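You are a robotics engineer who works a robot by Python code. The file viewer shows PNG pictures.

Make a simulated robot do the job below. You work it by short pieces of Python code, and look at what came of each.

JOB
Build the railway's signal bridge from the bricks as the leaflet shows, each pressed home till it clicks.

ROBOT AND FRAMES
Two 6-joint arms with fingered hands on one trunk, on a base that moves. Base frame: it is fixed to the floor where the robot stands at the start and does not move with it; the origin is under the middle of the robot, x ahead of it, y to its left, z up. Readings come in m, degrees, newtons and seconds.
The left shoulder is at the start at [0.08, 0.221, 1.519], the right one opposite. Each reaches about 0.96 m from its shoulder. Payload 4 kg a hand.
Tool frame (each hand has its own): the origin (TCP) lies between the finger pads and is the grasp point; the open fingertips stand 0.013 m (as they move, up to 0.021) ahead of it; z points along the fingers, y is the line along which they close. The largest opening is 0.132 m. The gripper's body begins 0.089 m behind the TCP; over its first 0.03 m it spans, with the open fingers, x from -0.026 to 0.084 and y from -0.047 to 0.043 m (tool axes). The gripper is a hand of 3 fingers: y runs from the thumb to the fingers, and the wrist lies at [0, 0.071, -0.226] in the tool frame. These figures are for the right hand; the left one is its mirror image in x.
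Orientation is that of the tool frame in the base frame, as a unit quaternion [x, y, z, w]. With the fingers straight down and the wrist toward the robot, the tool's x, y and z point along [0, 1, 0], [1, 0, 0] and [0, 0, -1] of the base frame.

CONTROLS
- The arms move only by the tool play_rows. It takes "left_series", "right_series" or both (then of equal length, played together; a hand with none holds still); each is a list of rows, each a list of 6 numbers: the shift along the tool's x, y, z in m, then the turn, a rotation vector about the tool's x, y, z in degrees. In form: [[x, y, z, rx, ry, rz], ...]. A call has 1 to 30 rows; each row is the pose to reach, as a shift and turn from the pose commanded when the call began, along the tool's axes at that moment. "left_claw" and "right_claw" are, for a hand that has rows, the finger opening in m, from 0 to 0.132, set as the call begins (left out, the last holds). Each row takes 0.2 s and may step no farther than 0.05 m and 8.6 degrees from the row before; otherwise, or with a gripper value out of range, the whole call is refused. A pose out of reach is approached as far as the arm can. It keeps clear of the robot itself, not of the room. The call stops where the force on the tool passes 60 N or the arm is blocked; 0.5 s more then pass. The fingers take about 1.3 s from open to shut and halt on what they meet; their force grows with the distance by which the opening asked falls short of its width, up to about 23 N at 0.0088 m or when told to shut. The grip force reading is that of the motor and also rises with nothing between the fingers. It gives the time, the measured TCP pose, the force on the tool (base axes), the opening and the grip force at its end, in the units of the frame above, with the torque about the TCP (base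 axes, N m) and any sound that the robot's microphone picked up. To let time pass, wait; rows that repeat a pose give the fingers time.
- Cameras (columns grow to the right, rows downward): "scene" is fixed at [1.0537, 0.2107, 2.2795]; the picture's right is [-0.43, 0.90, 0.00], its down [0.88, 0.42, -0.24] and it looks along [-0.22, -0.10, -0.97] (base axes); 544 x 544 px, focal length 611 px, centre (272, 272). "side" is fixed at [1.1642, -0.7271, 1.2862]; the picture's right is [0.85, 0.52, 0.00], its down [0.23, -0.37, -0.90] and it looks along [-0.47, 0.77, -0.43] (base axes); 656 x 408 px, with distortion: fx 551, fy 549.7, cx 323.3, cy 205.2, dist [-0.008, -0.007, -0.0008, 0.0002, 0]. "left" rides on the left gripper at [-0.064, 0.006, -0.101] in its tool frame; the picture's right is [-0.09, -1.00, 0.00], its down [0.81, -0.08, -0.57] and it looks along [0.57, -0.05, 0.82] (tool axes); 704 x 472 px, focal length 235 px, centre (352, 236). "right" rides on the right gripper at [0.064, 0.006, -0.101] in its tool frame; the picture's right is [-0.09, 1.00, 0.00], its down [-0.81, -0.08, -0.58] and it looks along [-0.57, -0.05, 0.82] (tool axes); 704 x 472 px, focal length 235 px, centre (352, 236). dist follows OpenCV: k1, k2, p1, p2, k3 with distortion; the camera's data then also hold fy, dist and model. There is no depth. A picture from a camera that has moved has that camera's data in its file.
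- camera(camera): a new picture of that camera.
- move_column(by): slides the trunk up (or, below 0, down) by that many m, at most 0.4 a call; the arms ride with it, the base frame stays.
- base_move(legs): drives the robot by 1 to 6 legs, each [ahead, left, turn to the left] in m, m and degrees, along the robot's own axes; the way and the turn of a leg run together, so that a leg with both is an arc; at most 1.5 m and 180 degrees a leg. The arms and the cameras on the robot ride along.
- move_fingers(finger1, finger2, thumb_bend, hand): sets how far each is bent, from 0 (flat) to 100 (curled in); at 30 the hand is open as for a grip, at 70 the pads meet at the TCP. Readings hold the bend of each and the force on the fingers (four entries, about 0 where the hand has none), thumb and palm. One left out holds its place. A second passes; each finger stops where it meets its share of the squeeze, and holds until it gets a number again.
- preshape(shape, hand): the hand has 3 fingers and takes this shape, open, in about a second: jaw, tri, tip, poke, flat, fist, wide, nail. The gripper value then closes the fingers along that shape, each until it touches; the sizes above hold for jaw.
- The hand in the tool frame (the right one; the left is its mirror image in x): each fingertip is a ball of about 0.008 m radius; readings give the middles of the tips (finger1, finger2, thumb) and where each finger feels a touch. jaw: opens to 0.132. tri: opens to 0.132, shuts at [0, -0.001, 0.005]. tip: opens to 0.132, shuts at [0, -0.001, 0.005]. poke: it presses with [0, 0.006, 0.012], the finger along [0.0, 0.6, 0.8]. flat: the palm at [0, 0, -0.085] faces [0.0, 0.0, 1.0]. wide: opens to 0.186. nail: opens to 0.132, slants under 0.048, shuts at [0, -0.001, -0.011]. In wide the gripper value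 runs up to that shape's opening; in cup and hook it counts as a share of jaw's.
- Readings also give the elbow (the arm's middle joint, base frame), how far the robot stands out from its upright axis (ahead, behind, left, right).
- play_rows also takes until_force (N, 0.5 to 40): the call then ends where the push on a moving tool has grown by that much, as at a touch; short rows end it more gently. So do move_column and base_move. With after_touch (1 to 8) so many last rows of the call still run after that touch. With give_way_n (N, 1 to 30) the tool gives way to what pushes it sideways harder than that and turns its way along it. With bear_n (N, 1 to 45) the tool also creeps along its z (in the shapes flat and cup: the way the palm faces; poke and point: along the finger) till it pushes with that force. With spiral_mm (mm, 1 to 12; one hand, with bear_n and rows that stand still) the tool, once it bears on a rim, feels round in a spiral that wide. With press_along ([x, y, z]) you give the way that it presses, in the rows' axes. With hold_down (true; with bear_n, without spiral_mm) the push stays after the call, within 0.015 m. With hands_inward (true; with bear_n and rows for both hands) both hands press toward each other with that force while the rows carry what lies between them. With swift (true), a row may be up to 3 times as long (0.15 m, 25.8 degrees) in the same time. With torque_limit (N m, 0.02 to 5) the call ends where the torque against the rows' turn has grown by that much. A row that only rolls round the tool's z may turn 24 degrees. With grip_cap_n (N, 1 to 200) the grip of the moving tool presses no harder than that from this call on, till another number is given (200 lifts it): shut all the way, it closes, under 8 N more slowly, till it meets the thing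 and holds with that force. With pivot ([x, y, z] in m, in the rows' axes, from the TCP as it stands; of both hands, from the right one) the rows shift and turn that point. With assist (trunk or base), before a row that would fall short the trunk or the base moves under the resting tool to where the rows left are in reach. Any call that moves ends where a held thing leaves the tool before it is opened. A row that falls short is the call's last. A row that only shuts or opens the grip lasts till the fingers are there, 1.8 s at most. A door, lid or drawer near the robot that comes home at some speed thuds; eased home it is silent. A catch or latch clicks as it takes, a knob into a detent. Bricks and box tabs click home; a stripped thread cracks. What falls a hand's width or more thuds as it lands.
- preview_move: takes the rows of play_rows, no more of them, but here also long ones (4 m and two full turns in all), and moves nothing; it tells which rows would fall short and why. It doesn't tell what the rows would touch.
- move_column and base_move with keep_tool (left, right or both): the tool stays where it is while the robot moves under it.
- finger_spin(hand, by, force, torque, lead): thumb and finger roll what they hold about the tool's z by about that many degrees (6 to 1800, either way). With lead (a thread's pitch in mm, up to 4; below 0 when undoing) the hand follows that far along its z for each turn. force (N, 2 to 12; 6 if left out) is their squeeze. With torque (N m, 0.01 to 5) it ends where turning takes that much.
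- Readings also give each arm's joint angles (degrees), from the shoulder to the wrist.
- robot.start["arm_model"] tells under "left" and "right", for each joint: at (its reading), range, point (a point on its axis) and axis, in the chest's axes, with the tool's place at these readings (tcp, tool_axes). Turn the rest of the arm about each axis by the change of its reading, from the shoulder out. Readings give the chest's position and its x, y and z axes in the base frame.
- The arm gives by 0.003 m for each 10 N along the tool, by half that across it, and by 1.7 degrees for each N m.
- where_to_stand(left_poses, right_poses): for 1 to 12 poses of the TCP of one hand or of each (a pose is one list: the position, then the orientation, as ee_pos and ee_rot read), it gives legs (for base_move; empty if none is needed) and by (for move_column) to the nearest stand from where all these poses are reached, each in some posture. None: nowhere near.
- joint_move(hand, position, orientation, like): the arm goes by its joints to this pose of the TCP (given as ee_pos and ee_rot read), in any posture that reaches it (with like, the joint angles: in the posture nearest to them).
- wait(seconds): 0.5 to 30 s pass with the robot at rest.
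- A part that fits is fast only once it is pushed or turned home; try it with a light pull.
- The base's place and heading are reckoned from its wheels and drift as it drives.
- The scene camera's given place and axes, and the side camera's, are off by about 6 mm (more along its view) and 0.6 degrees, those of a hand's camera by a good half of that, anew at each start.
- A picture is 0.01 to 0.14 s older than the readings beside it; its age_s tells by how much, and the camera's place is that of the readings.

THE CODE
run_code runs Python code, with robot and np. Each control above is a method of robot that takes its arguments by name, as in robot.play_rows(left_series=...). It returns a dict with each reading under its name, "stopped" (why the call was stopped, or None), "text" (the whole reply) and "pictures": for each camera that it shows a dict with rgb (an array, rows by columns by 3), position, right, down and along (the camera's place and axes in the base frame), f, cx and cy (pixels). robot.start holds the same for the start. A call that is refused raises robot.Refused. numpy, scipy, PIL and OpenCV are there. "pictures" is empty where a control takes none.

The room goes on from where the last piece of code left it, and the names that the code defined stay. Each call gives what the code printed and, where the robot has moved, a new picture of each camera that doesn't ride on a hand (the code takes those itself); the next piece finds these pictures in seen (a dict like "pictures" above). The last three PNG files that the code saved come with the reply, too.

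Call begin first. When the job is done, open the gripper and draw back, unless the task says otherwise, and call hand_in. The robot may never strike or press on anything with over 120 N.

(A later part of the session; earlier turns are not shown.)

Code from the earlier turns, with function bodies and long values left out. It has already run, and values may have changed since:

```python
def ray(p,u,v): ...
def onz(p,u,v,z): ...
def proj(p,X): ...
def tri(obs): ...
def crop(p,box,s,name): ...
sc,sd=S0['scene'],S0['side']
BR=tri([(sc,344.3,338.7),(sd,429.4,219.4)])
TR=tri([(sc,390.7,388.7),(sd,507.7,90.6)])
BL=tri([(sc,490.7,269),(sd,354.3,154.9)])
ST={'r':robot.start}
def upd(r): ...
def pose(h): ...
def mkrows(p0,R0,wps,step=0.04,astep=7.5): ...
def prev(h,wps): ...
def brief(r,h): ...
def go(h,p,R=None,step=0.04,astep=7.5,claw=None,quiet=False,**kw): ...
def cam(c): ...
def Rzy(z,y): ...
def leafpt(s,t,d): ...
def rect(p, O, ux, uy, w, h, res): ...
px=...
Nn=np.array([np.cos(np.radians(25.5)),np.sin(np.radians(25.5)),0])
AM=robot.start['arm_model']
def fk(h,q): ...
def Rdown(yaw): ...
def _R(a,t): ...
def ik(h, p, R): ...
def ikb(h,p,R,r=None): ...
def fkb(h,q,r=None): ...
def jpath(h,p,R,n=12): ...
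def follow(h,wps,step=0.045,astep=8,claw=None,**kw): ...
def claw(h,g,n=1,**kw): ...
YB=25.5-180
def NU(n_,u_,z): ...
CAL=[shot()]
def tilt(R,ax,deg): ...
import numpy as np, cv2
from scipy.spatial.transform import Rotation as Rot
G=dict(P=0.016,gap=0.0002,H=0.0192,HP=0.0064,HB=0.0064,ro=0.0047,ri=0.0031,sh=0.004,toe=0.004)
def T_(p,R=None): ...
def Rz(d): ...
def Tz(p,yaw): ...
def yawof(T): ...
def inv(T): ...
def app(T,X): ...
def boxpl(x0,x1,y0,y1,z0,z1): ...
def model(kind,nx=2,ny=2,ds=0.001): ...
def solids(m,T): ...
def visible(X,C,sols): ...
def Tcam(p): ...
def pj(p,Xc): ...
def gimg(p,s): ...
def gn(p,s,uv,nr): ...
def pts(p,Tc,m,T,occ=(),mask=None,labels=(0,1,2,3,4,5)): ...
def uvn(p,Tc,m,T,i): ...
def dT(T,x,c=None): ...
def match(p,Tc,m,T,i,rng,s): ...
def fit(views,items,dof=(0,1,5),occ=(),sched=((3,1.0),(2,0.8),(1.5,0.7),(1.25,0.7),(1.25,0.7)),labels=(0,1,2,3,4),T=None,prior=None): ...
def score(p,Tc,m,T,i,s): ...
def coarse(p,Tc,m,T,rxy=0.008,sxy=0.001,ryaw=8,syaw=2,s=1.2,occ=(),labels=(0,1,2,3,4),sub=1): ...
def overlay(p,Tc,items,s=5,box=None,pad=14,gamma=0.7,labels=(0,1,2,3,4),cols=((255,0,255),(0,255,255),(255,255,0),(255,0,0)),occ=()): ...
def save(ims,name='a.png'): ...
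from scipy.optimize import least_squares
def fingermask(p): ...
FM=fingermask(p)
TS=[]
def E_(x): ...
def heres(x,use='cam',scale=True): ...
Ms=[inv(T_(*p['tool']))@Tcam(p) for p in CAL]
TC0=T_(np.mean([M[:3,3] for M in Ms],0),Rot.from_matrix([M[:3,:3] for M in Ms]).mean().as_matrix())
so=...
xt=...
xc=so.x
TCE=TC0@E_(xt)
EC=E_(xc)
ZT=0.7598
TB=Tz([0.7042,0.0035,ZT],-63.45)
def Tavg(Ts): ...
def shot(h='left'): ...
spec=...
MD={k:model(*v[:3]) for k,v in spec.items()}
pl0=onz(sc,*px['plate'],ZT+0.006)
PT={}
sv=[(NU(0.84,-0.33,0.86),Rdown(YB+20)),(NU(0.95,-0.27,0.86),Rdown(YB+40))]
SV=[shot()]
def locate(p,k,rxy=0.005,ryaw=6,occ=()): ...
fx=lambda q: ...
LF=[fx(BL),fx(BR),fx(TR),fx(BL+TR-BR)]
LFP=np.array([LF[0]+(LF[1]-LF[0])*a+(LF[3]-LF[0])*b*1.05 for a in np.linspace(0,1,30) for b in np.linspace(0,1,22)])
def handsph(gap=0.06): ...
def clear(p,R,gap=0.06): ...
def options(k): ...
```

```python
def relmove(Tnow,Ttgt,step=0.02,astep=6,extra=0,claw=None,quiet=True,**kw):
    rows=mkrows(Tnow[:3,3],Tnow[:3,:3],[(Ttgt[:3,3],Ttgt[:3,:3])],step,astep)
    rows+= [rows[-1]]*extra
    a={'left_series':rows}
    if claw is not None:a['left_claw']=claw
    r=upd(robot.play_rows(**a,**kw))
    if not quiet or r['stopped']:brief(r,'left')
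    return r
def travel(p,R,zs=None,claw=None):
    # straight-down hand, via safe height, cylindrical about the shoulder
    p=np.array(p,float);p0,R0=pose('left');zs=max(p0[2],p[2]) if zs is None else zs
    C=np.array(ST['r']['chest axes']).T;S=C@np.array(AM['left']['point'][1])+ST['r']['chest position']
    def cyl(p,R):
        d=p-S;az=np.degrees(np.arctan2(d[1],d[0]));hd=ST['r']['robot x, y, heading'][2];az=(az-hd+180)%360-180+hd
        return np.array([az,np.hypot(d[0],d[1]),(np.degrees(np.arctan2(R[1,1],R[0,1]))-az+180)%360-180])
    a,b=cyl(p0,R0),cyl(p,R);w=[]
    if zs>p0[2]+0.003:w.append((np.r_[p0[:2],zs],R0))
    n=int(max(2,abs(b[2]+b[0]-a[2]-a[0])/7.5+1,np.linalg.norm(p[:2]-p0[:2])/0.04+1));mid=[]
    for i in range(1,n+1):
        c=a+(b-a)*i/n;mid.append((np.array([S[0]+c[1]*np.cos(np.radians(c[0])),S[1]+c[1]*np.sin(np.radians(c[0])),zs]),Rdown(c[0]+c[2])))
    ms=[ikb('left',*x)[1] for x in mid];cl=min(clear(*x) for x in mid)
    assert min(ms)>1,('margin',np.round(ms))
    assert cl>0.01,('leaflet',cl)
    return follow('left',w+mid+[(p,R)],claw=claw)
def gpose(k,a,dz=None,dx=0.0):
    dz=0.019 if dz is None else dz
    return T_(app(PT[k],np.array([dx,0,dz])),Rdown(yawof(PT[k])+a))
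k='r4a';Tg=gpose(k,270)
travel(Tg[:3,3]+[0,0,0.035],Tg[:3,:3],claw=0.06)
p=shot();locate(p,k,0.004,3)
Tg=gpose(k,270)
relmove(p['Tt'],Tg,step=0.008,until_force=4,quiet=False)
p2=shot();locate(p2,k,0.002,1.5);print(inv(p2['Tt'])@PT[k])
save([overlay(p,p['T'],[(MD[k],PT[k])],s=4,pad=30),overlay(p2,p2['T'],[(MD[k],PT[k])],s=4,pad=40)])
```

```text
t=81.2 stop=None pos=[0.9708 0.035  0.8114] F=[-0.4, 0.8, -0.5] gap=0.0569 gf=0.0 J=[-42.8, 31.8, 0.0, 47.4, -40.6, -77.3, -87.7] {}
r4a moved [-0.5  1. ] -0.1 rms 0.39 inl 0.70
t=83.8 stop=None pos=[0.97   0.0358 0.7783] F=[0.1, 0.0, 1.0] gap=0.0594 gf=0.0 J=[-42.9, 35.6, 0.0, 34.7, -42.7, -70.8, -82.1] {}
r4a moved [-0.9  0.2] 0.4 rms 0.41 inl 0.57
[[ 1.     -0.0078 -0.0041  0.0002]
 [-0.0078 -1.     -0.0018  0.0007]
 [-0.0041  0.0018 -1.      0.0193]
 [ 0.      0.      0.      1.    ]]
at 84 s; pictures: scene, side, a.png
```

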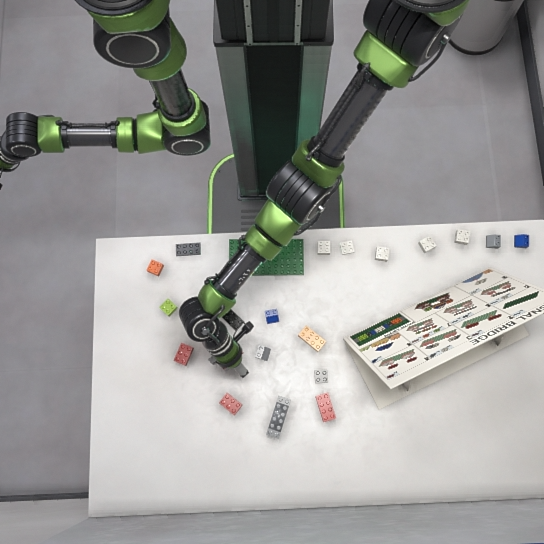

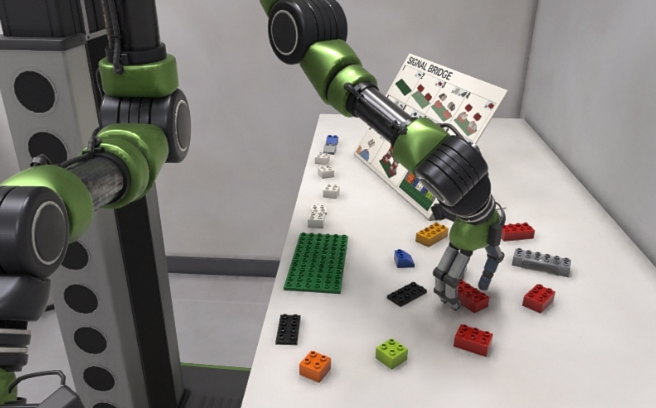

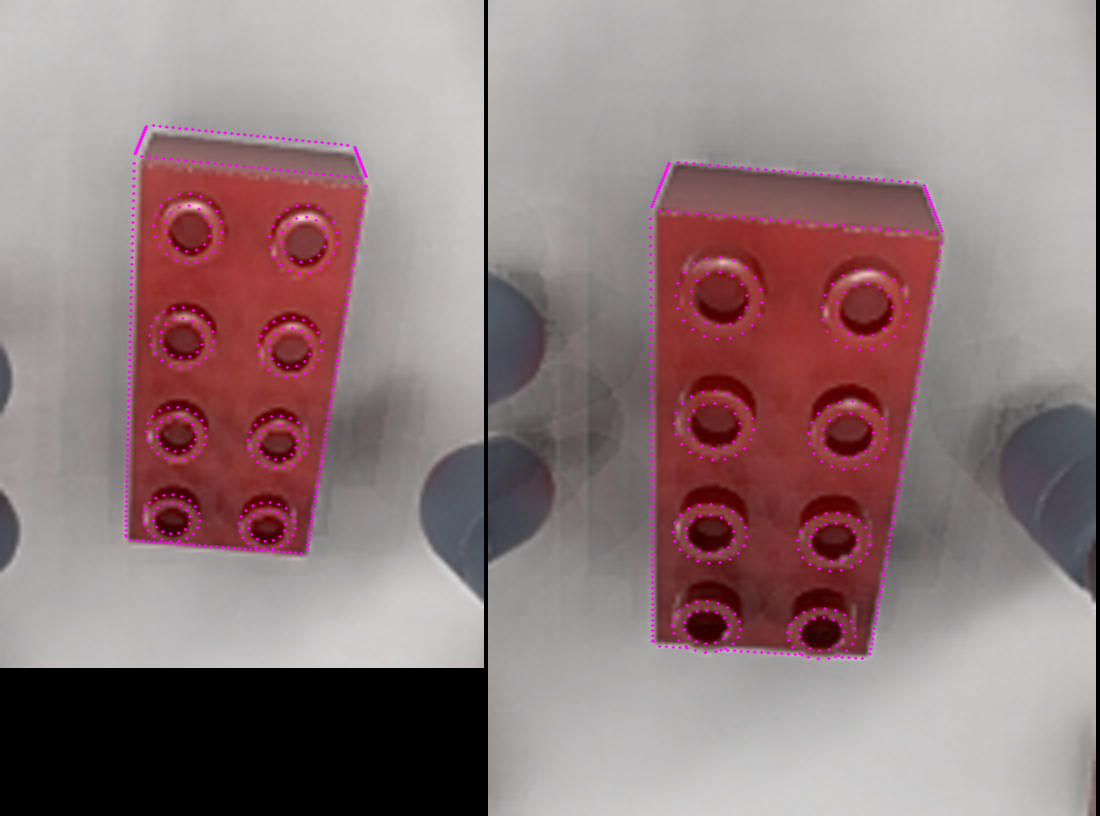

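```python
def geomfit(p,args,T,keys,dof=(0,1,2,5),iters=6,labels=(0,1,2,3,4,5)):
    G0=dict(G);Tc=p['T']
    for it in range(iters):
        m=model(*args,ds=0.001);i=pts(p,Tc,m,T,labels=labels);tg,nr,w,off=match(p,Tc,m,T,i,2 if it<3 else 1.25,0.7)
        dX=[]
        for kx in keys:
            G[kx]+=1e-7;m2=model(*args);G[kx]-=1e-7
            dX.append((m2['X'][i]-m['X'][i])/1e-7 if len(m2['X'])==len(m['X']) else None)
        def f(x):
            d=np.zeros(6);d[list(dof)]=x[:len(dof)]*1e-3;X=m['X'][i]+sum(a*b*1e-3 for a,b in zip(dX,x[len(dof):]))
            return ((pj(p,app(inv(Tc)@dT(T,d),X))-tg)*nr).sum(1)*np.sqrt(w)
        s=least_squares(f,np.zeros(len(dof)+len(keys)),loss='cauchy',f_scale=0.4)
        d=np.zeros(6);d[list(dof)]=s.x[:len(dof)]*1e-3;T=dT(T,d)
        for kx,v in zip(keys,s.x[len(dof):]):G[kx]+=v*1e-3
    out={kx:round(G[kx]*1000,2) for kx in keys};m=model(*args);G.update(G0)
    return T,out,np.median(np.abs(s.fun)),m
G.update(gap=0.00033,H=0.01923,HP=0.00643,HB=0.00643,toe=0.00403)
ims=[]
for pp in (p,p2):
    T,o,e,m=geomfit(pp,('brick',4,2),PT[k],['gap','H','ro','ri','sh']);print(T[:3,3],o,e);ims.append(overlay(pp,pp['T'],[(m,T)],s=6,pad=6,labels=range(6)))
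for pp in CAL[:4]:
    pp['T']=Tcam(pp);T,o,e,m=geomfit(pp,('base',12,6),TS[[id(c) for c in CAL].index(id(pp))],['gap','HB','ro','ri','sh'],dof=range(6),iters=4);print(T[:3,3],o,e)
save(ims)
```

```text
[0.9706 0.0355 0.7603] {'gap': np.float64(0.89), 'H': np.float64(18.8), 'ro': np.float64(4.57), 'ri': np.float64(2.94), 'sh': np.float64(4.05)} 0.17403049355031616
[0.9698 0.0357 0.76  ] {'gap': np.float64(0.88), 'H': np.float64(18.82), 'ro': np.float64(4.54), 'ri': np.float64(2.92), 'sh': np.float64(4.12)} 0.17979550811938605
[0.7026 0.0019 0.7596] {'gap': np.float64(0.8), 'HB': np.float64(6.77), 'ro': np.float64(4.6), 'ri': np.float64(2.84), 'sh': np.float64(3.97)} 0.21180634678164656
[ 0.7213 -0.0245 -9.0141] {'gap': np.float64(0.77), 'HB': np.float64(9780.65), 'ro': np.float64(4.63), 'ri': np.float64(2.92), 'sh': np.float64(4.03)} 0.22692818850158672
[0.7021 0.0013 0.5545] {'gap': np.float64(0.54), 'HB': np.float64(213.74), 'ro': np.float64(4.72), 'ri': np.float64(2.83), 'sh': np.float64(4.56)} 0.1903956062475276
[0.7019 0.0032 0.7667] {'gap': np.float64(0.52), 'HB': np.float64(0.13), 'ro': np.float64(4.68), 'ri': np.float64(2.9), 'sh': np.float64(4.14)} 0.2173186346850778
at 84 s; pictures: a.png
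```

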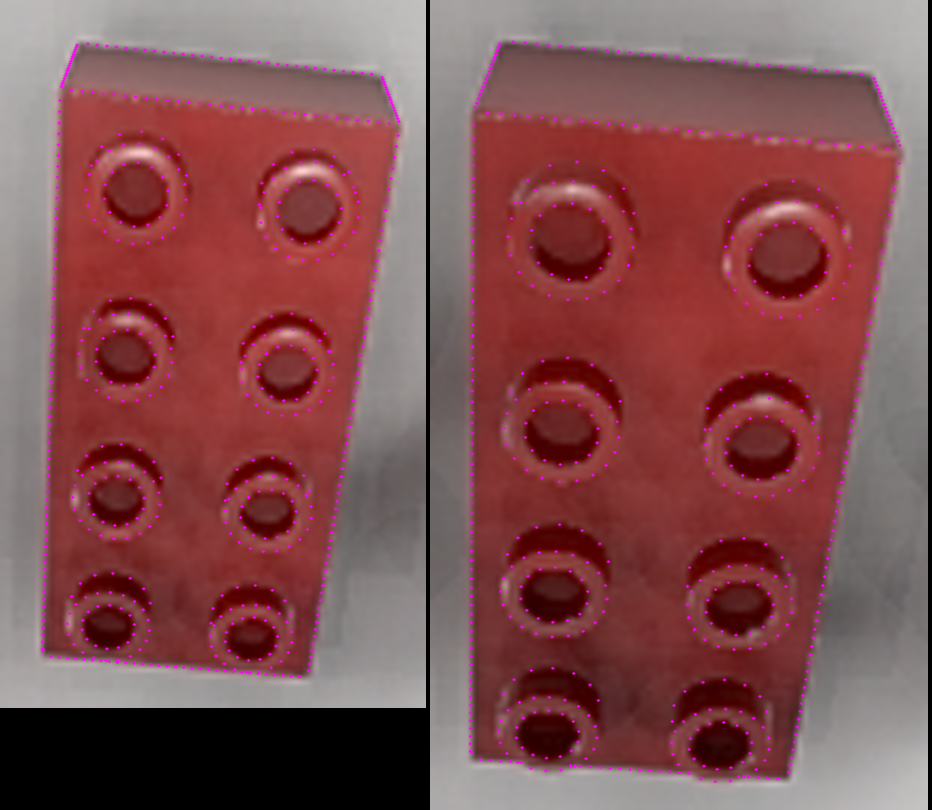

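```python
G.update(gap=0.00081,H=0.0192,HP=0.0064,HB=0.0064,toe=0.004,ro=0.00457,ri=0.0029,sh=0.004)
MD={k_:model(*v[:3]) for k_,v in spec.items()};mb=model('base',12,6)
ALL=(0,1,2,3,4,5)
def desc(M):
    # part in tool frame: offset mm and angles against the ideal grasp
    R=M[:3,:3];ideal=min([np.diag([1,-1,-1])@Rz(a) for a in (0,90,180,270)],key=lambda I:np.linalg.norm(I-R))
    return 'xyz %s rot %s'%(np.round(M[:3,3]*1000,2),np.round(np.degrees(Rot.from_matrix(R@ideal.T).as_rotvec()),2))
def inhand(p,k,M0,search=True,tiltsd=0.01,labels=ALL,occ=()):
    # everything in the tool frame
    if search:M0,s=coarse(p,TCE,MD[k],M0,rxy=0.003,sxy=0.0005,ryaw=3,syaw=1,s=0.9)
    M,inf=fit([(p,TCE)],[(MD[k],np.eye(4))],range(6),T=M0,sched=((2.5,.9),(2,.8),(1.5,.7),(1.25,.7),(1.25,.7)),labels=labels,prior=[1,1,1,tiltsd,tiltsd,1])
    print('inhand',desc(M),'rms %.2f inl %.2f'%(inf['rms'],inf['inl']));return M
M=inhand(p2,k,inv(p2['Tt'])@PT[k])
r=claw('left',0.0,2);print(r['text'].split('right_ee_pos')[0])
p3=shot();M=inhand(p3,k,M)
relmove(p3['Tt'],T_([0,0,0.04])@p3['Tt'],step=0.01,quiet=False)
p4=shot();M=inhand(p4,k,M)
save([overlay(x,TCE,[(MD[k],M)],s=4,pad=30) for x in (p3,p4)])
```

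```text
inhand xyz [ 0.2   0.54 19.62] rot [-0.08  0.34 -0.06] rms 0.25 inl 0.89
time_s: 85.8
left_ee_pos: [0.9703, 0.0358, 0.7787]
left_ee_rot: [0.979, -0.202, -0.001, -0.001]
left_ft_force: [0.7, -0.6, 0.1]
left_mean force: [0.12, 0.05, 0.1]
left_wrist_torque: [-0.01, 0.01, -0.02]
left_finger_gap: 0.0276
left_gripper_force: 22.4
left_shape: jaw
left_bend: [62.0, 62.0, 62.0]
left_finger forces: [12.0, 11.9, 0.0, 0.0, 23.7, 0.0]
left_fingertips: [[-0.0118, 0.0228, 0.0056], [0.0118, 0.0215, 0.0049], [0.0004, -0.0211, 0.0036]]
left_touch: [[-0.0121, 0.0177, 0.0055], [0.0118, 0.017, 0.0054], [0.0, -0.0156, 0.0032]]
left_joint angles: [-42.9, 35.6, 0.0, 34.7, -42.7, -70.8, -82.1]
left_elbow: [0.6462, 0.0554, 1.1567]

inhand xyz [ 1.09  1.18 18.29] rot [1.61 0.34 0.16] rms 0.26 inl 0.84
t=87.2 stop=None pos=[0.971  0.0356 0.8178] F=[-0.9, -0.2, 0.3] gap=0.0276 gf=22.5 J=[-42.9, 31.3, 0.0, 49.3, -40.8, -78.4, -89.2] {}
inhand xyz [ 1.13  0.95 18.39] rot [2.2  0.29 0.06] rms 0.23 inl 0.87
at 87 s; pictures: scene, side, a.png
```

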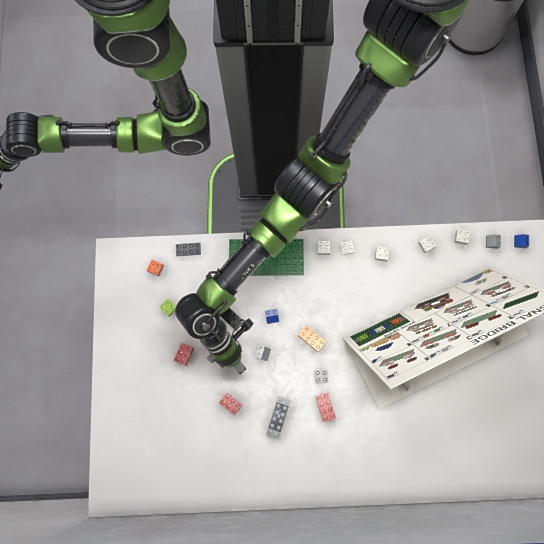

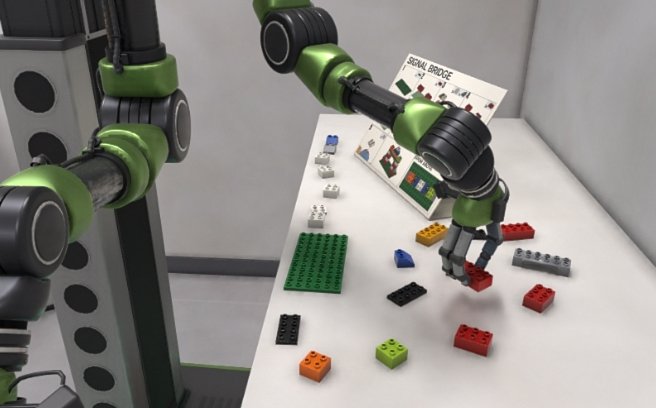

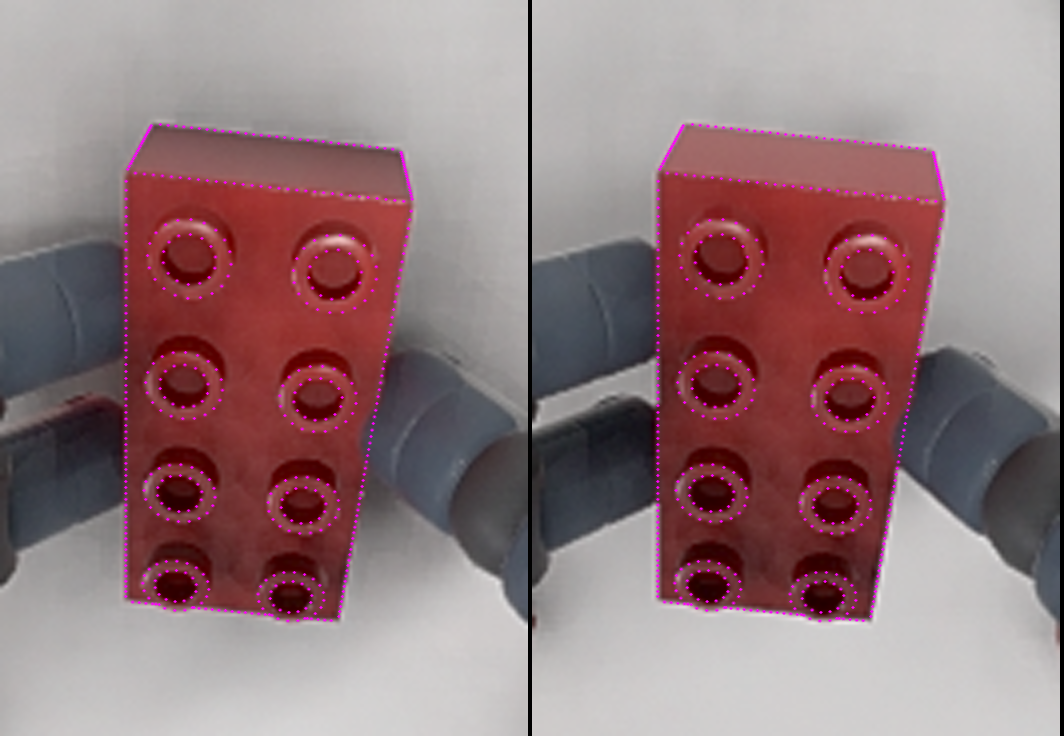

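```python
M=inhand(p4,k,M,False,1)
def slot(c0,nx,z,rot=0): return Tz([(c0+(nx-1)/2-5.5)*0.016,0,z],rot)
z1=G['HB'];z2=z1+G['H'];z3=z2+G['H'];z4=z3+G['H'];z5=z4+G['H'];z6=z5+G['HP'];z7=z6+G['H'];z8=z7+G['H']
BUILD=[(mb,np.eye(4))]
Tl=slot(8,4,z1)
Tt=TB@T_([0,0,0.025])@Tl@inv(M);print(Tt, yawof(Tt)-90)
travel(Tt[:3,3],Tt[:3,:3],zs=0.84)
p5=shot()
save(overlay(p5,p5['T'],[(mb,TB),(MD[k],p5['Tt']@M)],s=2,box=(0,0,704,472),labels=(0,1,2,3)))
```

```text
inhand xyz [ 1.13  0.84 18.38] rot [2.53 0.26 0.02] rms 0.23 inl 0.89
[[ 0.4471 -0.8935 -0.0415  0.7338]
 [-0.8945 -0.4469 -0.0157 -0.0521]
 [-0.0045  0.0441 -0.999   0.8095]
 [ 0.      0.      0.      1.    ]] -153.440435338553
t=89.6 stop=None pos=[ 0.7326 -0.0523  0.8105] F=[-0.8, -0.2, -0.5] gap=0.0273 gf=23.1 J=[-63.9, -5.8, 0.0, 98.4, -34.3, -76.7, -112.9] {}
at 90 s; pictures: scene, side, a.png
```

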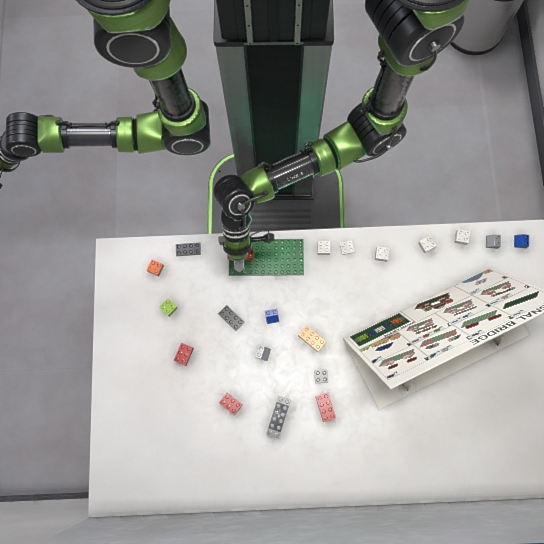

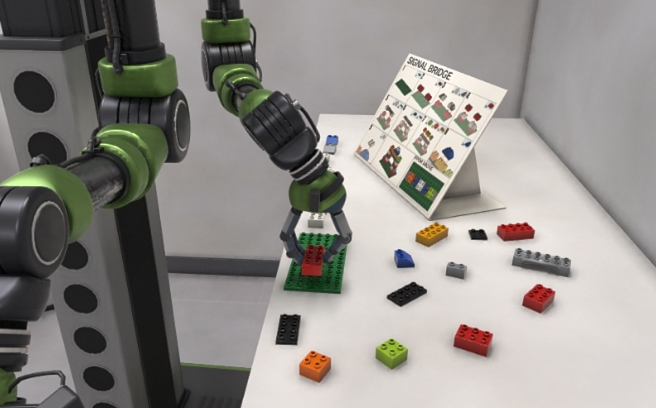

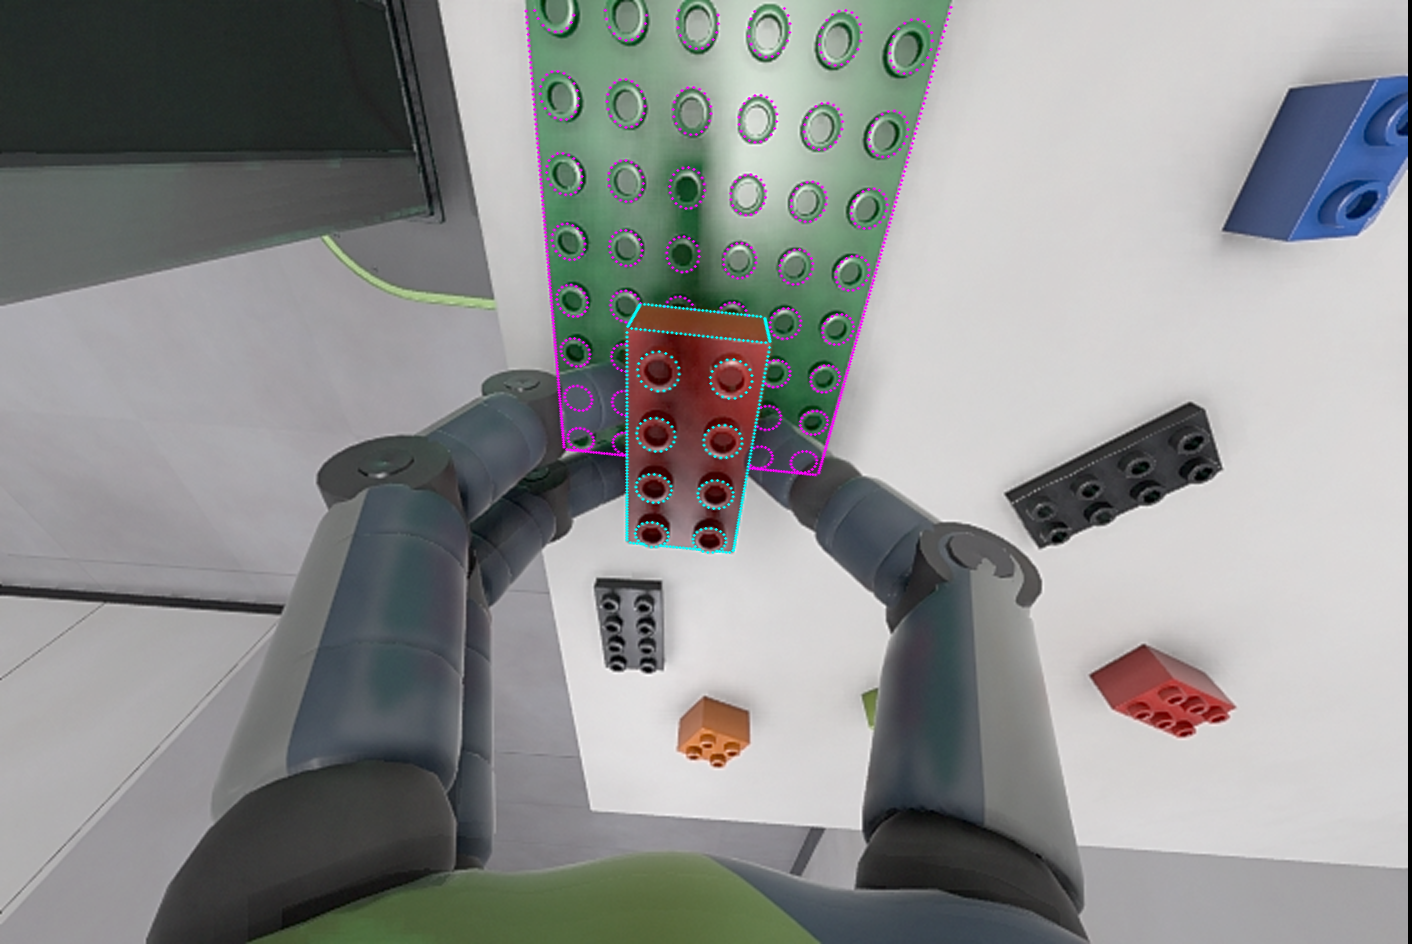

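```python
def polymask(polys):
    m=np.zeros((472,704),np.uint8)
    for P_ in polys: cv2.fillPoly(m,[(np.array(P_)/2).astype(np.int32)],1)
    return m>0
GM=polymask([[[640,350],[540,362],[475,370],[420,428],[310,445],[200,800],[130,944],[1100,944],[1045,570],[1000,515],[940,515],[840,445],[770,400],[740,480],[810,550],[875,620],[855,840],[505,840],[500,620],[580,535],[640,500]]])
def buildfit(p,held=None,search=False):
    global TB
    occ=[held] if held else []
    T=TB
    if search:
        T,s=coarse(p,p['T'],mb,T,rxy=0.007,ryaw=2,syaw=1,sub=5,occ=occ+[(m,T@t) for m,t in BUILD[1:]])
    T,inf=fit([(p,p['T'])],BUILD,range(6),T=T,occ=occ,sched=((3,1),(2.5,.9),(2,.8),(1.5,.7),(1.25,.7),(1.25,.7)),labels=ALL,prior=[1,1,1,0.002,0.002,1])
    print(' build',np.round(1000*(T[:3,3]-TB[:3,3]),2),'yaw %.2f'%yawof(T),'tilt',np.round(np.degrees(T[:2,2]),2),'rms %.2f inl %.2f n %d'%(inf['rms'],inf['inl'],inf['n']))
    return T
def err(Tb,Tl,Tp):
    E=inv(Tb@Tl)@Tp
    return E,'ERR xyz %s rot %s'%(np.round(E[:3,3]*1000,2),np.round(np.degrees(Rot.from_matrix(E[:3,:3]).as_rotvec()),2))
H={}
def look(search=False,tiltsd=1):
    p=shot();k=H['k']
    H['M']=inhand(p,k,H['M'],False,tiltsd)
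    p['mask']=H.get('mask',GM)
    H['Tb']=buildfit(p,(MD[k],p['Tt']@H['M']),search);del p['mask']
    H['p']=p;H['E'],s=err(H['Tb'],H['Tl'],p['Tt']@H['M']);print(' ',s);return H['E']
def align(z,**kw):
    p=H['p'];Tt=H['Tb']@T_([0,0,z])@H['Tl']@inv(H['M'])
    return relmove(p['Tt'],Tt,step=0.008,astep=3,extra=1,**kw)
def show(name='a.png',s=3,box=(250,60,470,300)):
    p=H['p'];save(overlay(p,p['T'],[(MD[H['k']],p['Tt']@H['M'])]+[(m,H['Tb']@t) for m,t in BUILD],s=s,box=box,cols=((255,0,255),)+((0,255,255),)*30),name)
H.update(k=k,M=M,Tl=Tl)
look();align(0.008);look();align(0.0065);look();show()
```

```text
inhand xyz [ 0.93  0.76 18.02] rot [2.76 0.05 0.  ] rms 0.26 inl 0.84
 build [-0.06 -0.28 -0.42] yaw -63.49 tilt [ 0.02 -0.04] rms 0.33 inl 0.75 n 1520
  ERR xyz [-0.63 -0.3  27.58] rot [0.27 0.27 0.12]
inhand xyz [ 1.15  0.58 18.34] rot [1.8  0.47 0.05] rms 0.27 inl 0.84
 build [0.19 0.86 1.01] yaw -63.43 tilt [-0.01 -0.01] rms 0.34 inl 0.74 n 1290
  ERR xyz [0.56 0.02 7.2 ] rot [-0.79 -0.62  0.04]
inhand xyz [ 1.15  0.56 18.32] rot [1.89 0.5  0.04] rms 0.28 inl 0.83
 build [-0.48 -0.32  0.57] yaw -63.48 tilt [ 0.   -0.02] rms 0.33 inl 0.72 n 1316
  ERR xyz [-0.67  0.4   6.53] rot [-0.28  0.01  0.07]
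at 91 s; pictures: scene, side, a.png
```

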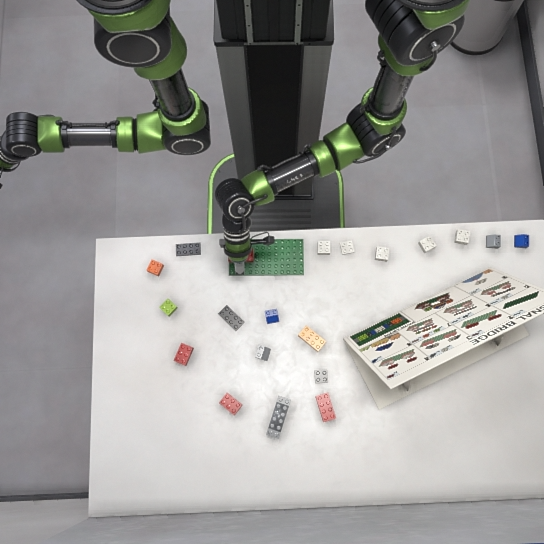

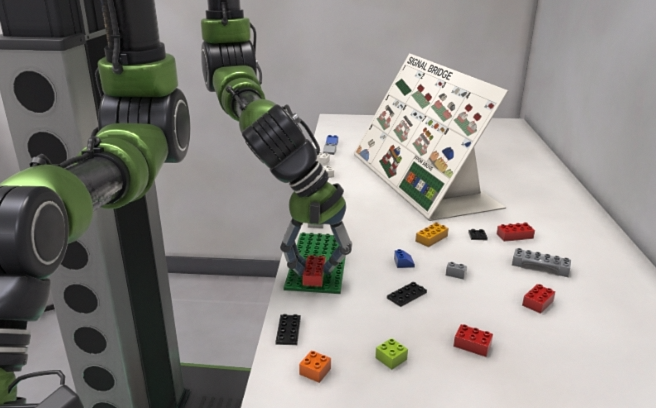

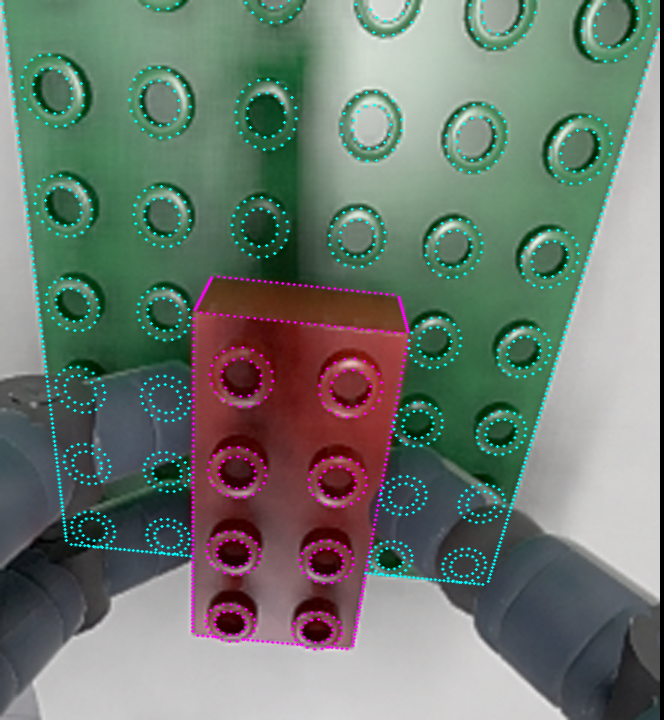

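```python
def nudge(d,n=2,rot=None,**kw):
    # d in the build's axes
    p=H['p'];Rb=H['Tb'][:3,:3];T=p['Tt'];Tt=T_(Rb@np.array(d))@T
    if rot is not None:
        c=(T@H['M'])[:3,3];Tt=T_(Rb@np.array(d))@dT(T,np.r_[0,0,0,Rb@np.radians(rot)],c)
    rows=mkrows(T[:3,3],T[:3,:3],[(T[:3,3]+(Tt[:3,3]-T[:3,3])*(i+1)/n,T[:3,:3]@Rot.from_rotvec(Rot.from_matrix(T[:3,:3].T@Tt[:3,:3]).as_rotvec()*(i+1)/n).as_matrix()) for i in range(n)])
    r=upd(robot.play_rows(left_series=rows,**kw));return r
def rep(r):
    skip=('right_','left_shape','left_bend','left_elbow','left_joint','trunk','robot x','stands','chest','left_ee_rot','left_fingertips','left_touch')
    print(' | '.join(l for l in r['text'].split('\n') if l and not l.startswith(skip)))
e=H['E'][:3,3];nudge([-0.7*e[0],-0.7*e[1],-0.001]);look()
r=nudge([0,0,-0.007],n=10,until_force=5);rep(r);look()
```

```text
inhand xyz [ 1.17  0.57 18.34] rot [1.86 0.51 0.05] rms 0.28 inl 0.84
 build [-0.59  0.21 -0.05] yaw -63.44 tilt [ 0.02 -0.03] rms 0.34 inl 0.72 n 1304
  ERR xyz [-0.06 -0.27  5.76] rot [-0.32 -0.03  0.05]
time_s: 94.2 | left_ee_pos: [0.7334, -0.0514, 0.7872] | left_ft_force: [1.0, 0.4, 2.4] | left_wrist_torque: [0.04, -0.05, -0.03] | left_finger_gap: 0.0274 | left_gripper_force: 23.0 | left_finger forces: [11.6, 11.1, 0.1, 0.1, 23.5, 0.0] | left joints allow a turn about the tool's z of: [50.0, -70.0] | stopped in row 8 (left hand): the force on the tool changed by as much as was asked; the commanded pose now lies on the row's line, as far along as the tool got
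inhand xyz [ 1.18  0.39 18.12] rot [2.22 0.58 0.02] rms 0.27 inl 0.85
 build [0.1  0.38 0.12] yaw -63.46 tilt [-0.   -0.01] rms 0.35 inl 0.72 n 1298
  ERR xyz [-0.21  0.06  3.74] rot [ 0.13 -0.1   0.1 ]
at 94 s; pictures: scene, side
```

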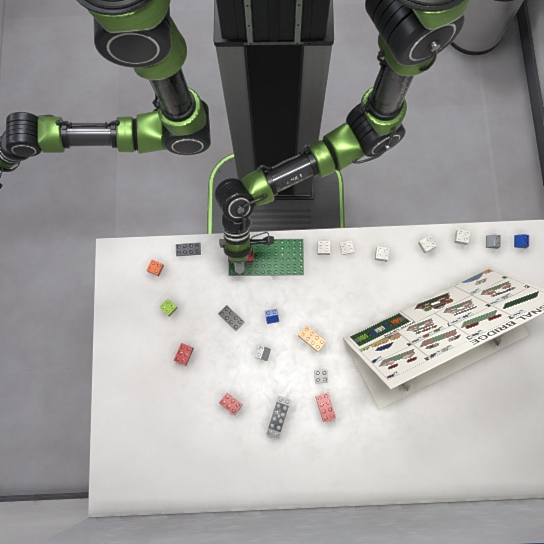

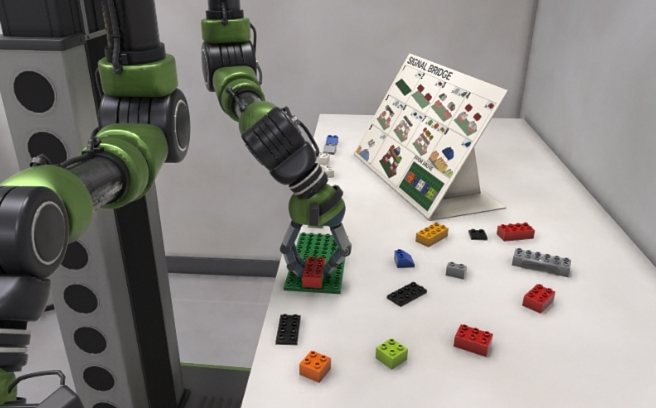

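```python
def down_tool():
    return [float(x) for x in H['p']['Tt'][:3,:3].T@np.array([0,0,-1.])]
r=upd(robot.play_rows(left_series=[[0]*6]*6,bear_n=15,press_along=down_tool()));rep(r);look()
```

```text
time_s: 95.6 | left_ee_pos: [0.732, -0.053, 0.7859] | left_ft_force: [-3.2, 1.5, 13.3] | left_mean force: [-2.3, 0.6, 11.86] | left_wrist_torque: [0.06, 0.03, 0.0] | left_finger_gap: 0.0278 | left_gripper_force: 22.5 | left_finger forces: [14.0, 12.6, 0.0, 0.0, 23.7, 0.1] | left joints allow a turn about the tool's z of: [50.0, -70.0]
inhand xyz [ 0.95  0.51 17.32] rot [0.67 0.28 0.15] rms 0.29 inl 0.83
 build [-0.87  0.21 -0.06] yaw -63.54 tilt [0.01 0.  ] rms 0.33 inl 0.72 n 1280
  ERR xyz [-0.26 -0.13  3.33] rot [-1.3   0.02 -0.03]
at 96 s; pictures: scene, side
```

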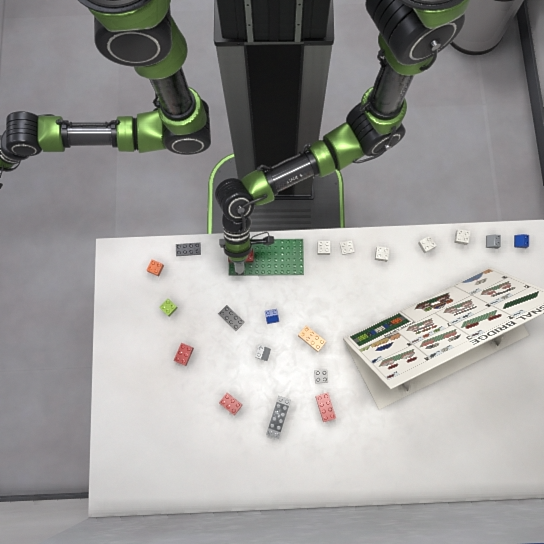

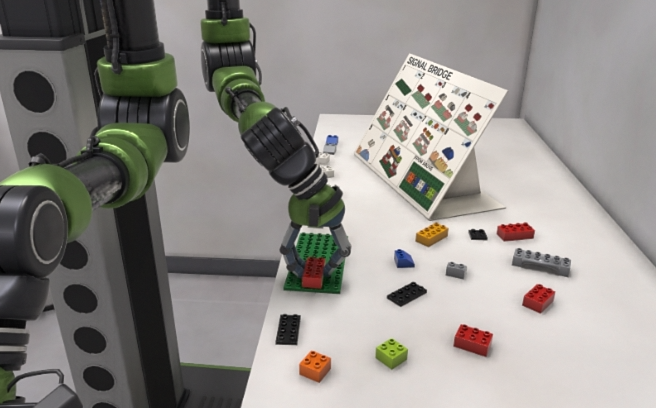

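```python
r=upd(robot.play_rows(left_series=[[0]*6]*8,bear_n=28,press_along=down_tool()));rep(r);look()
```

```text
time_s: 97.6 | left_ee_pos: [0.7345, -0.0522, 0.7837] | left_ft_force: [-3.2, 5.8, 28.8] | left_mean force: [-3.73, 3.66, 24.98] | left_wrist_torque: [0.03, 0.01, 0.01] | left_finger_gap: 0.0286 | left_gripper_force: 23.5 | left_finger forces: [14.9, 16.7, 0.1, 0.0, 32.7, 0.0] | left joints allow a turn about the tool's z of: [50.0, -80.0]
inhand xyz [ 1.11 -0.91 17.58] rot [ 4.08 -0.03 -0.41] rms 0.40 inl 0.38
 build [-0.1  -0.48  0.29] yaw -63.50 tilt [-0.03 -0.01] rms 0.33 inl 0.72 n 1252
  ERR xyz [0.32 2.4  1.04] rot [2.35 0.24 0.52]
at 98 s; pictures: scene, side
```

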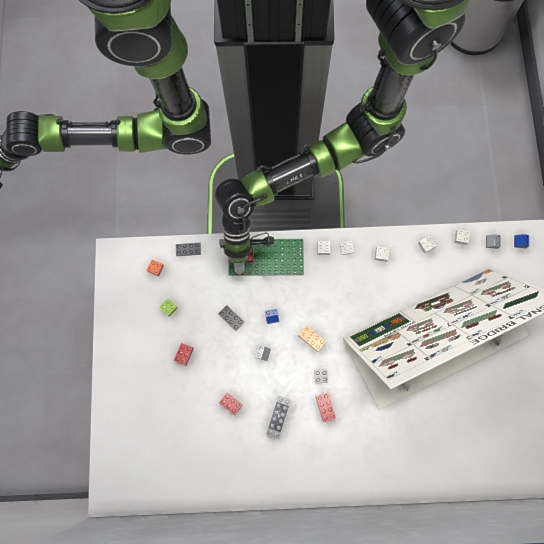

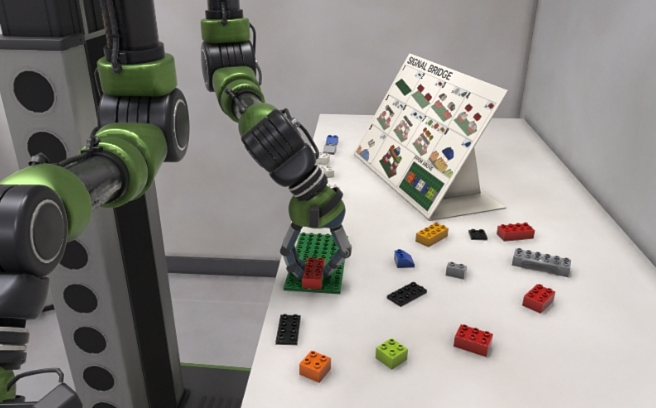

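```python
def inhand2(p,k,M0,labels=ALL,zr=(-0.004,-0.002,0,0.002),tl=(-6,-3,0,3,6),tiltsd=1,rxy=0.003):
    c=[]
    for dz in zr:
        for t in tl:
            Mx=dT(M0,np.array([0,0,dz,np.radians(t),0,0]),M0[:3,3]+[0,0,-0.7*MD[k]['h']])
            Mx,s=coarse(p,TCE,MD[k],Mx,rxy=rxy,sxy=0.00075,ryaw=2,syaw=2,s=1.0,sub=2);c.append((s,Mx))
    c.sort(key=lambda x:-x[0]);o=[]
    for s,Mx in c[:4]:
        Mx,inf=fit([(p,TCE)],[(MD[k],np.eye(4))],range(6),T=Mx,sched=((2.5,.9),(2,.8),(1.5,.7),(1.25,.7),(1.25,.7)),labels=labels,prior=[1,1,1,tiltsd,tiltsd,1]);o.append((inf['inl'],Mx,inf))
    o.sort(key=lambda x:-x[0]);_,M,inf=o[0]
    print('inhand',desc(M),'rms %.2f inl %.2f'%(inf['rms'],inf['inl']));return M
H['M']=inhand2(H['p'],k,H['M']);print(err(H['Tb'],Tl,H['p']['Tt']@H['M'])[1]);show(s=4,box=(270,110,450,290))
```

```text
inhand xyz [ 0.49  1.49 16.55] rot [ 2.38 -0.9   0.06] rms 0.30 inl 0.85
ERR xyz [-0.28  0.03  2.15] rot [0.65 1.1  0.04]
at 98 s; pictures: a.png
```

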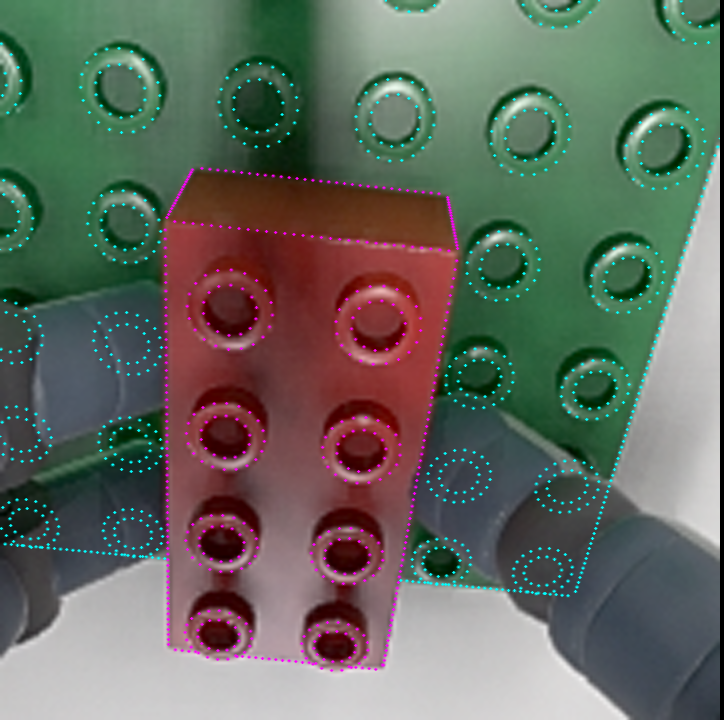

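```python
def look2(**kw):
    p=shot();k=H['k']
    H['M']=inhand2(p,k,H['M'],**kw)
    p['mask']=H.get('mask',GM)
    H['Tb']=buildfit(p,(MD[k],p['Tt']@H['M']));del p['mask']
    H['p']=p;H['E'],s=err(H['Tb'],H['Tl'],p['Tt']@H['M']);print(' ',s);return H['E']
r=upd(robot.play_rows(left_series=[[0]*6]*8,bear_n=40,press_along=down_tool()));rep(r);look2();print(r['left_fingertips'],r['left_touch'])
```

```text
time_s: 99.3 | left_ee_pos: [0.7348, -0.0523, 0.7833] | left_ft_force: [-3.6, 5.4, 39.9] | left_mean force: [-4.62, 6.49, 37.8] | left_wrist_torque: [0.02, 0.07, 0.01] | left_finger_gap: 0.0295 | left_gripper_force: 23.0 | left_finger forces: [19.1, 20.5, 0.1, 0.0, 37.7, 0.0] | left joints allow a turn about the tool's z of: [50.0, -80.0]
inhand xyz [ 0.49  1.73 16.37] rot [ 2.73 -0.95 -0.1 ] rms 0.29 inl 0.84
 build [ 0.64 -0.   -0.  ] yaw -63.48 tilt [-0.03  0.02] rms 0.34 inl 0.71 n 1256
  ERR xyz [-0.25  0.05  1.97] rot [1.03 1.06 0.12]
[[-0.0116, 0.0224, 0.0056], [0.0125, 0.022, 0.0049], [0.0003, -0.0203, 0.0017]] [[-0.011, 0.0187, 0.0062], [0.0114, 0.019, 0.0075], [-0.0005, -0.0158, 0.007]]
at 99 s; pictures: scene, side
```

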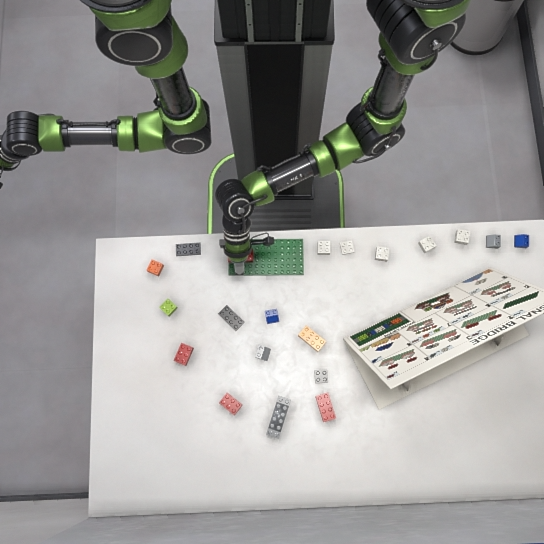

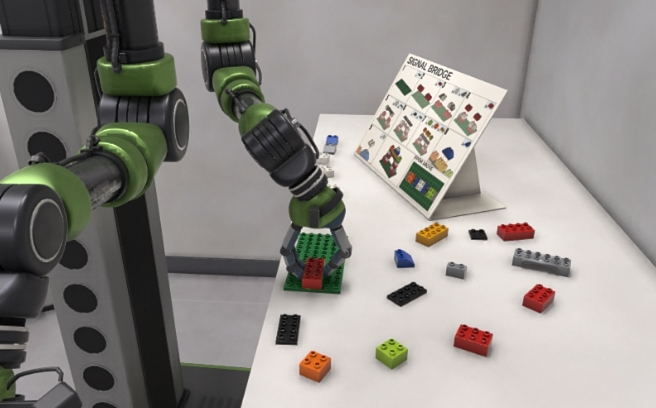

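```python
def unload(target=2.0):
    for i in range(4):
        r=upd(robot.wait(seconds=0.5));F=np.array(r.get('left_mean force',r['left_ft_force']))
        if np.linalg.norm(F)<target+1.5:break
        d=np.r_[F[:2]*0.00015,max(F[2]-target,0)*0.0003];R=pose('left')[1]
        n=4;upd(robot.play_rows(left_series=[[float(x) for x in R.T@d*(j+1)/n]+[0,0,0] for j in range(n)]))
    print('unloaded',F)
unload();look2()
r=claw('left',0.055,2);rep(r)
p=shot();Mx=inhand2(p,k,H['M'],zr=(-0.002,0,0.002),tl=(-3,0,3));p['mask']=GM;Tb=buildfit(p,(MD[k],p['Tt']@Mx));del p['mask'];print(err(Tb,Tl,p['Tt']@Mx)[1])
H.update(p=p,M=Mx,Tb=Tb);show(s=4,box=(270,110,450,290))
```

```text
unloaded [0.58 0.1  4.19]
inhand xyz [ 0.87  1.17 17.58] rot [ 2.71 -0.51 -0.02] rms 0.29 inl 0.82
 build [-0.26 -0.55  0.42] yaw -63.56 tilt [0.   0.01] rms 0.33 inl 0.73 n 1276
  ERR xyz [-0.26  0.02  1.87] rot [0.9  1.12 0.05]
time_s: 107.2 | left_ee_pos: [0.7329, -0.0521, 0.784] | left_ft_force: [-0.3, -0.3, 1.6] | left_mean force: [-0.26, -0.3, 2.44] | left_wrist_torque: [-0.03, 0.06, -0.01] | left_finger_gap: 0.0567 | left_gripper_force: 0.0 | left_finger forces: [1.2, 0.3, 0.0, 0.1, 0.1, 0.0] | left joints allow a turn about the tool's z of: [50.0, -70.0]
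inhand xyz [ 3.28  1.89 17.89] rot [ 4.32  0.29 -1.82] rms 0.39 inl 0.40
 build [-0.39 -0.33 -0.28] yaw -63.25 tilt [0. 0.] rms 0.43 inl 0.30 n 1302
ERR xyz [ 0.68 -1.4   1.43] rot [2.46 0.45 1.66]
at 107 s; pictures: scene, side, a.png
```

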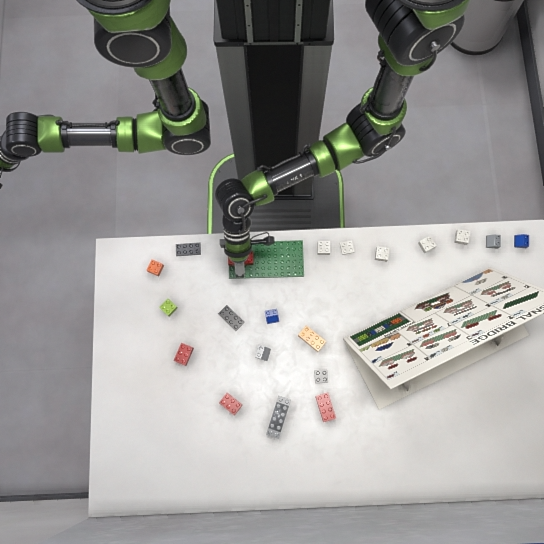

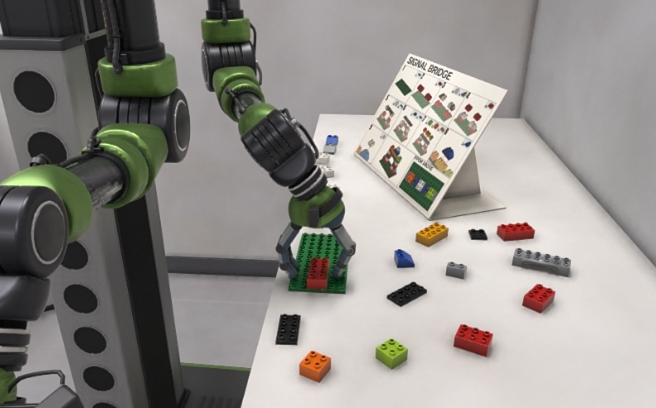

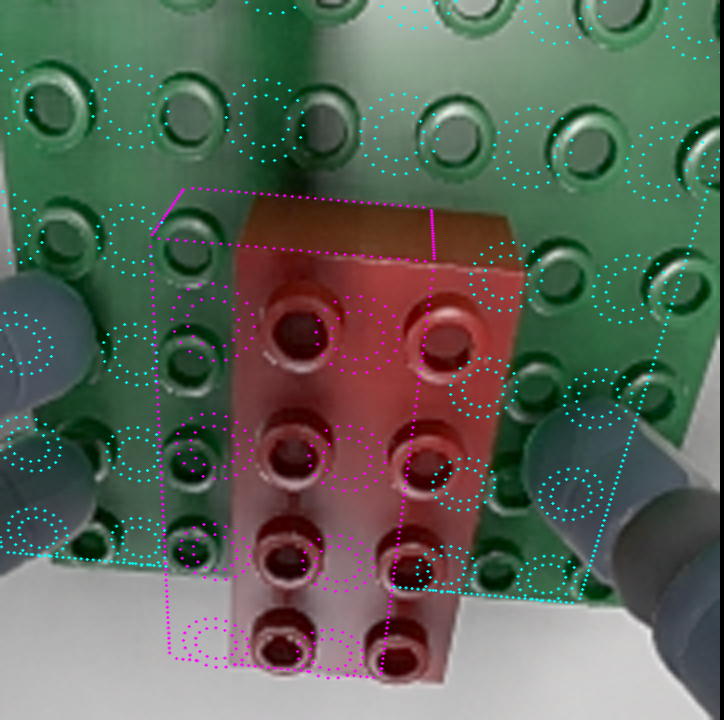

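```python
print(r['left_fingertips'],r.get('left_touch'))
relmove(p['Tt'],T_([0,0,0.03])@p['Tt'],step=0.006,quiet=False)
p=shot()
OM=polymask([[[600,330],[470,350],[420,420],[280,445],[170,800],[130,944],[1100,944],[1090,570],[1000,500],[860,400],[800,400],[790,480],[895,620],[855,840],[505,840],[500,620],[600,500]]])
p['mask']=OM
TB=T_(Nn*0.008)@TB
TB=buildfit(p,(MD[k],TB@T_([0,0,.002])@Tl),True)
def flat(T): return Tz([T[0,3],T[1,3],ZT],yawof(T))
def partfit(p,k,Tb,Tl,z0=0.0,labels=ALL,excl=None):
    occ=[(m,Tb@t) for m,t in BUILD if m is not excl]
    T,inf=fit([(p,p['T'])],[(MD[k],np.eye(4))],range(6),T=Tb@T_([0,0,z0])@Tl,occ=occ,sched=((2.5,.9),(2,.8),(1.5,.7),(1.25,.7),(1.25,.7)),labels=labels)
    print(k,err(Tb,Tl,T)[1],'rms %.2f inl %.2f'%(inf['rms'],inf['inl']));return T
Tp=partfit(p,k,TB,Tl,0.001)
H.update(p=p,M=inv(p['Tt'])@Tp,Tb=TB);TB=flat(TB);show(s=4,box=(270,80,450,260))
```

```text
[[-0.0122, 0.0352, 0.0048], [0.0113, 0.0357, 0.0055], [-0.0004, -0.0376, 0.0036]] [[-0.007, 0.0364, 0.0148], [0.0126, 0.0367, 0.0153], None]
t=109.0 stop=None pos=[ 0.7322 -0.0512  0.8137] F=[0.0, -0.4, 0.3] gap=0.0552 gf=0.0 J=[-64.3, -5.8, 0.0, 98.8, -35.1, -77.2, -112.8] {}
 build [-1.94 -1.31  1.13] yaw -62.21 tilt [ 0.02 -0.06] rms 0.33 inl 0.74 n 1735
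r4a ERR xyz [-0.6  -0.02  2.31] rot [1.01 1.27 0.12] rms 0.29 inl 0.81
at 109 s; pictures: scene, side, a.png
```

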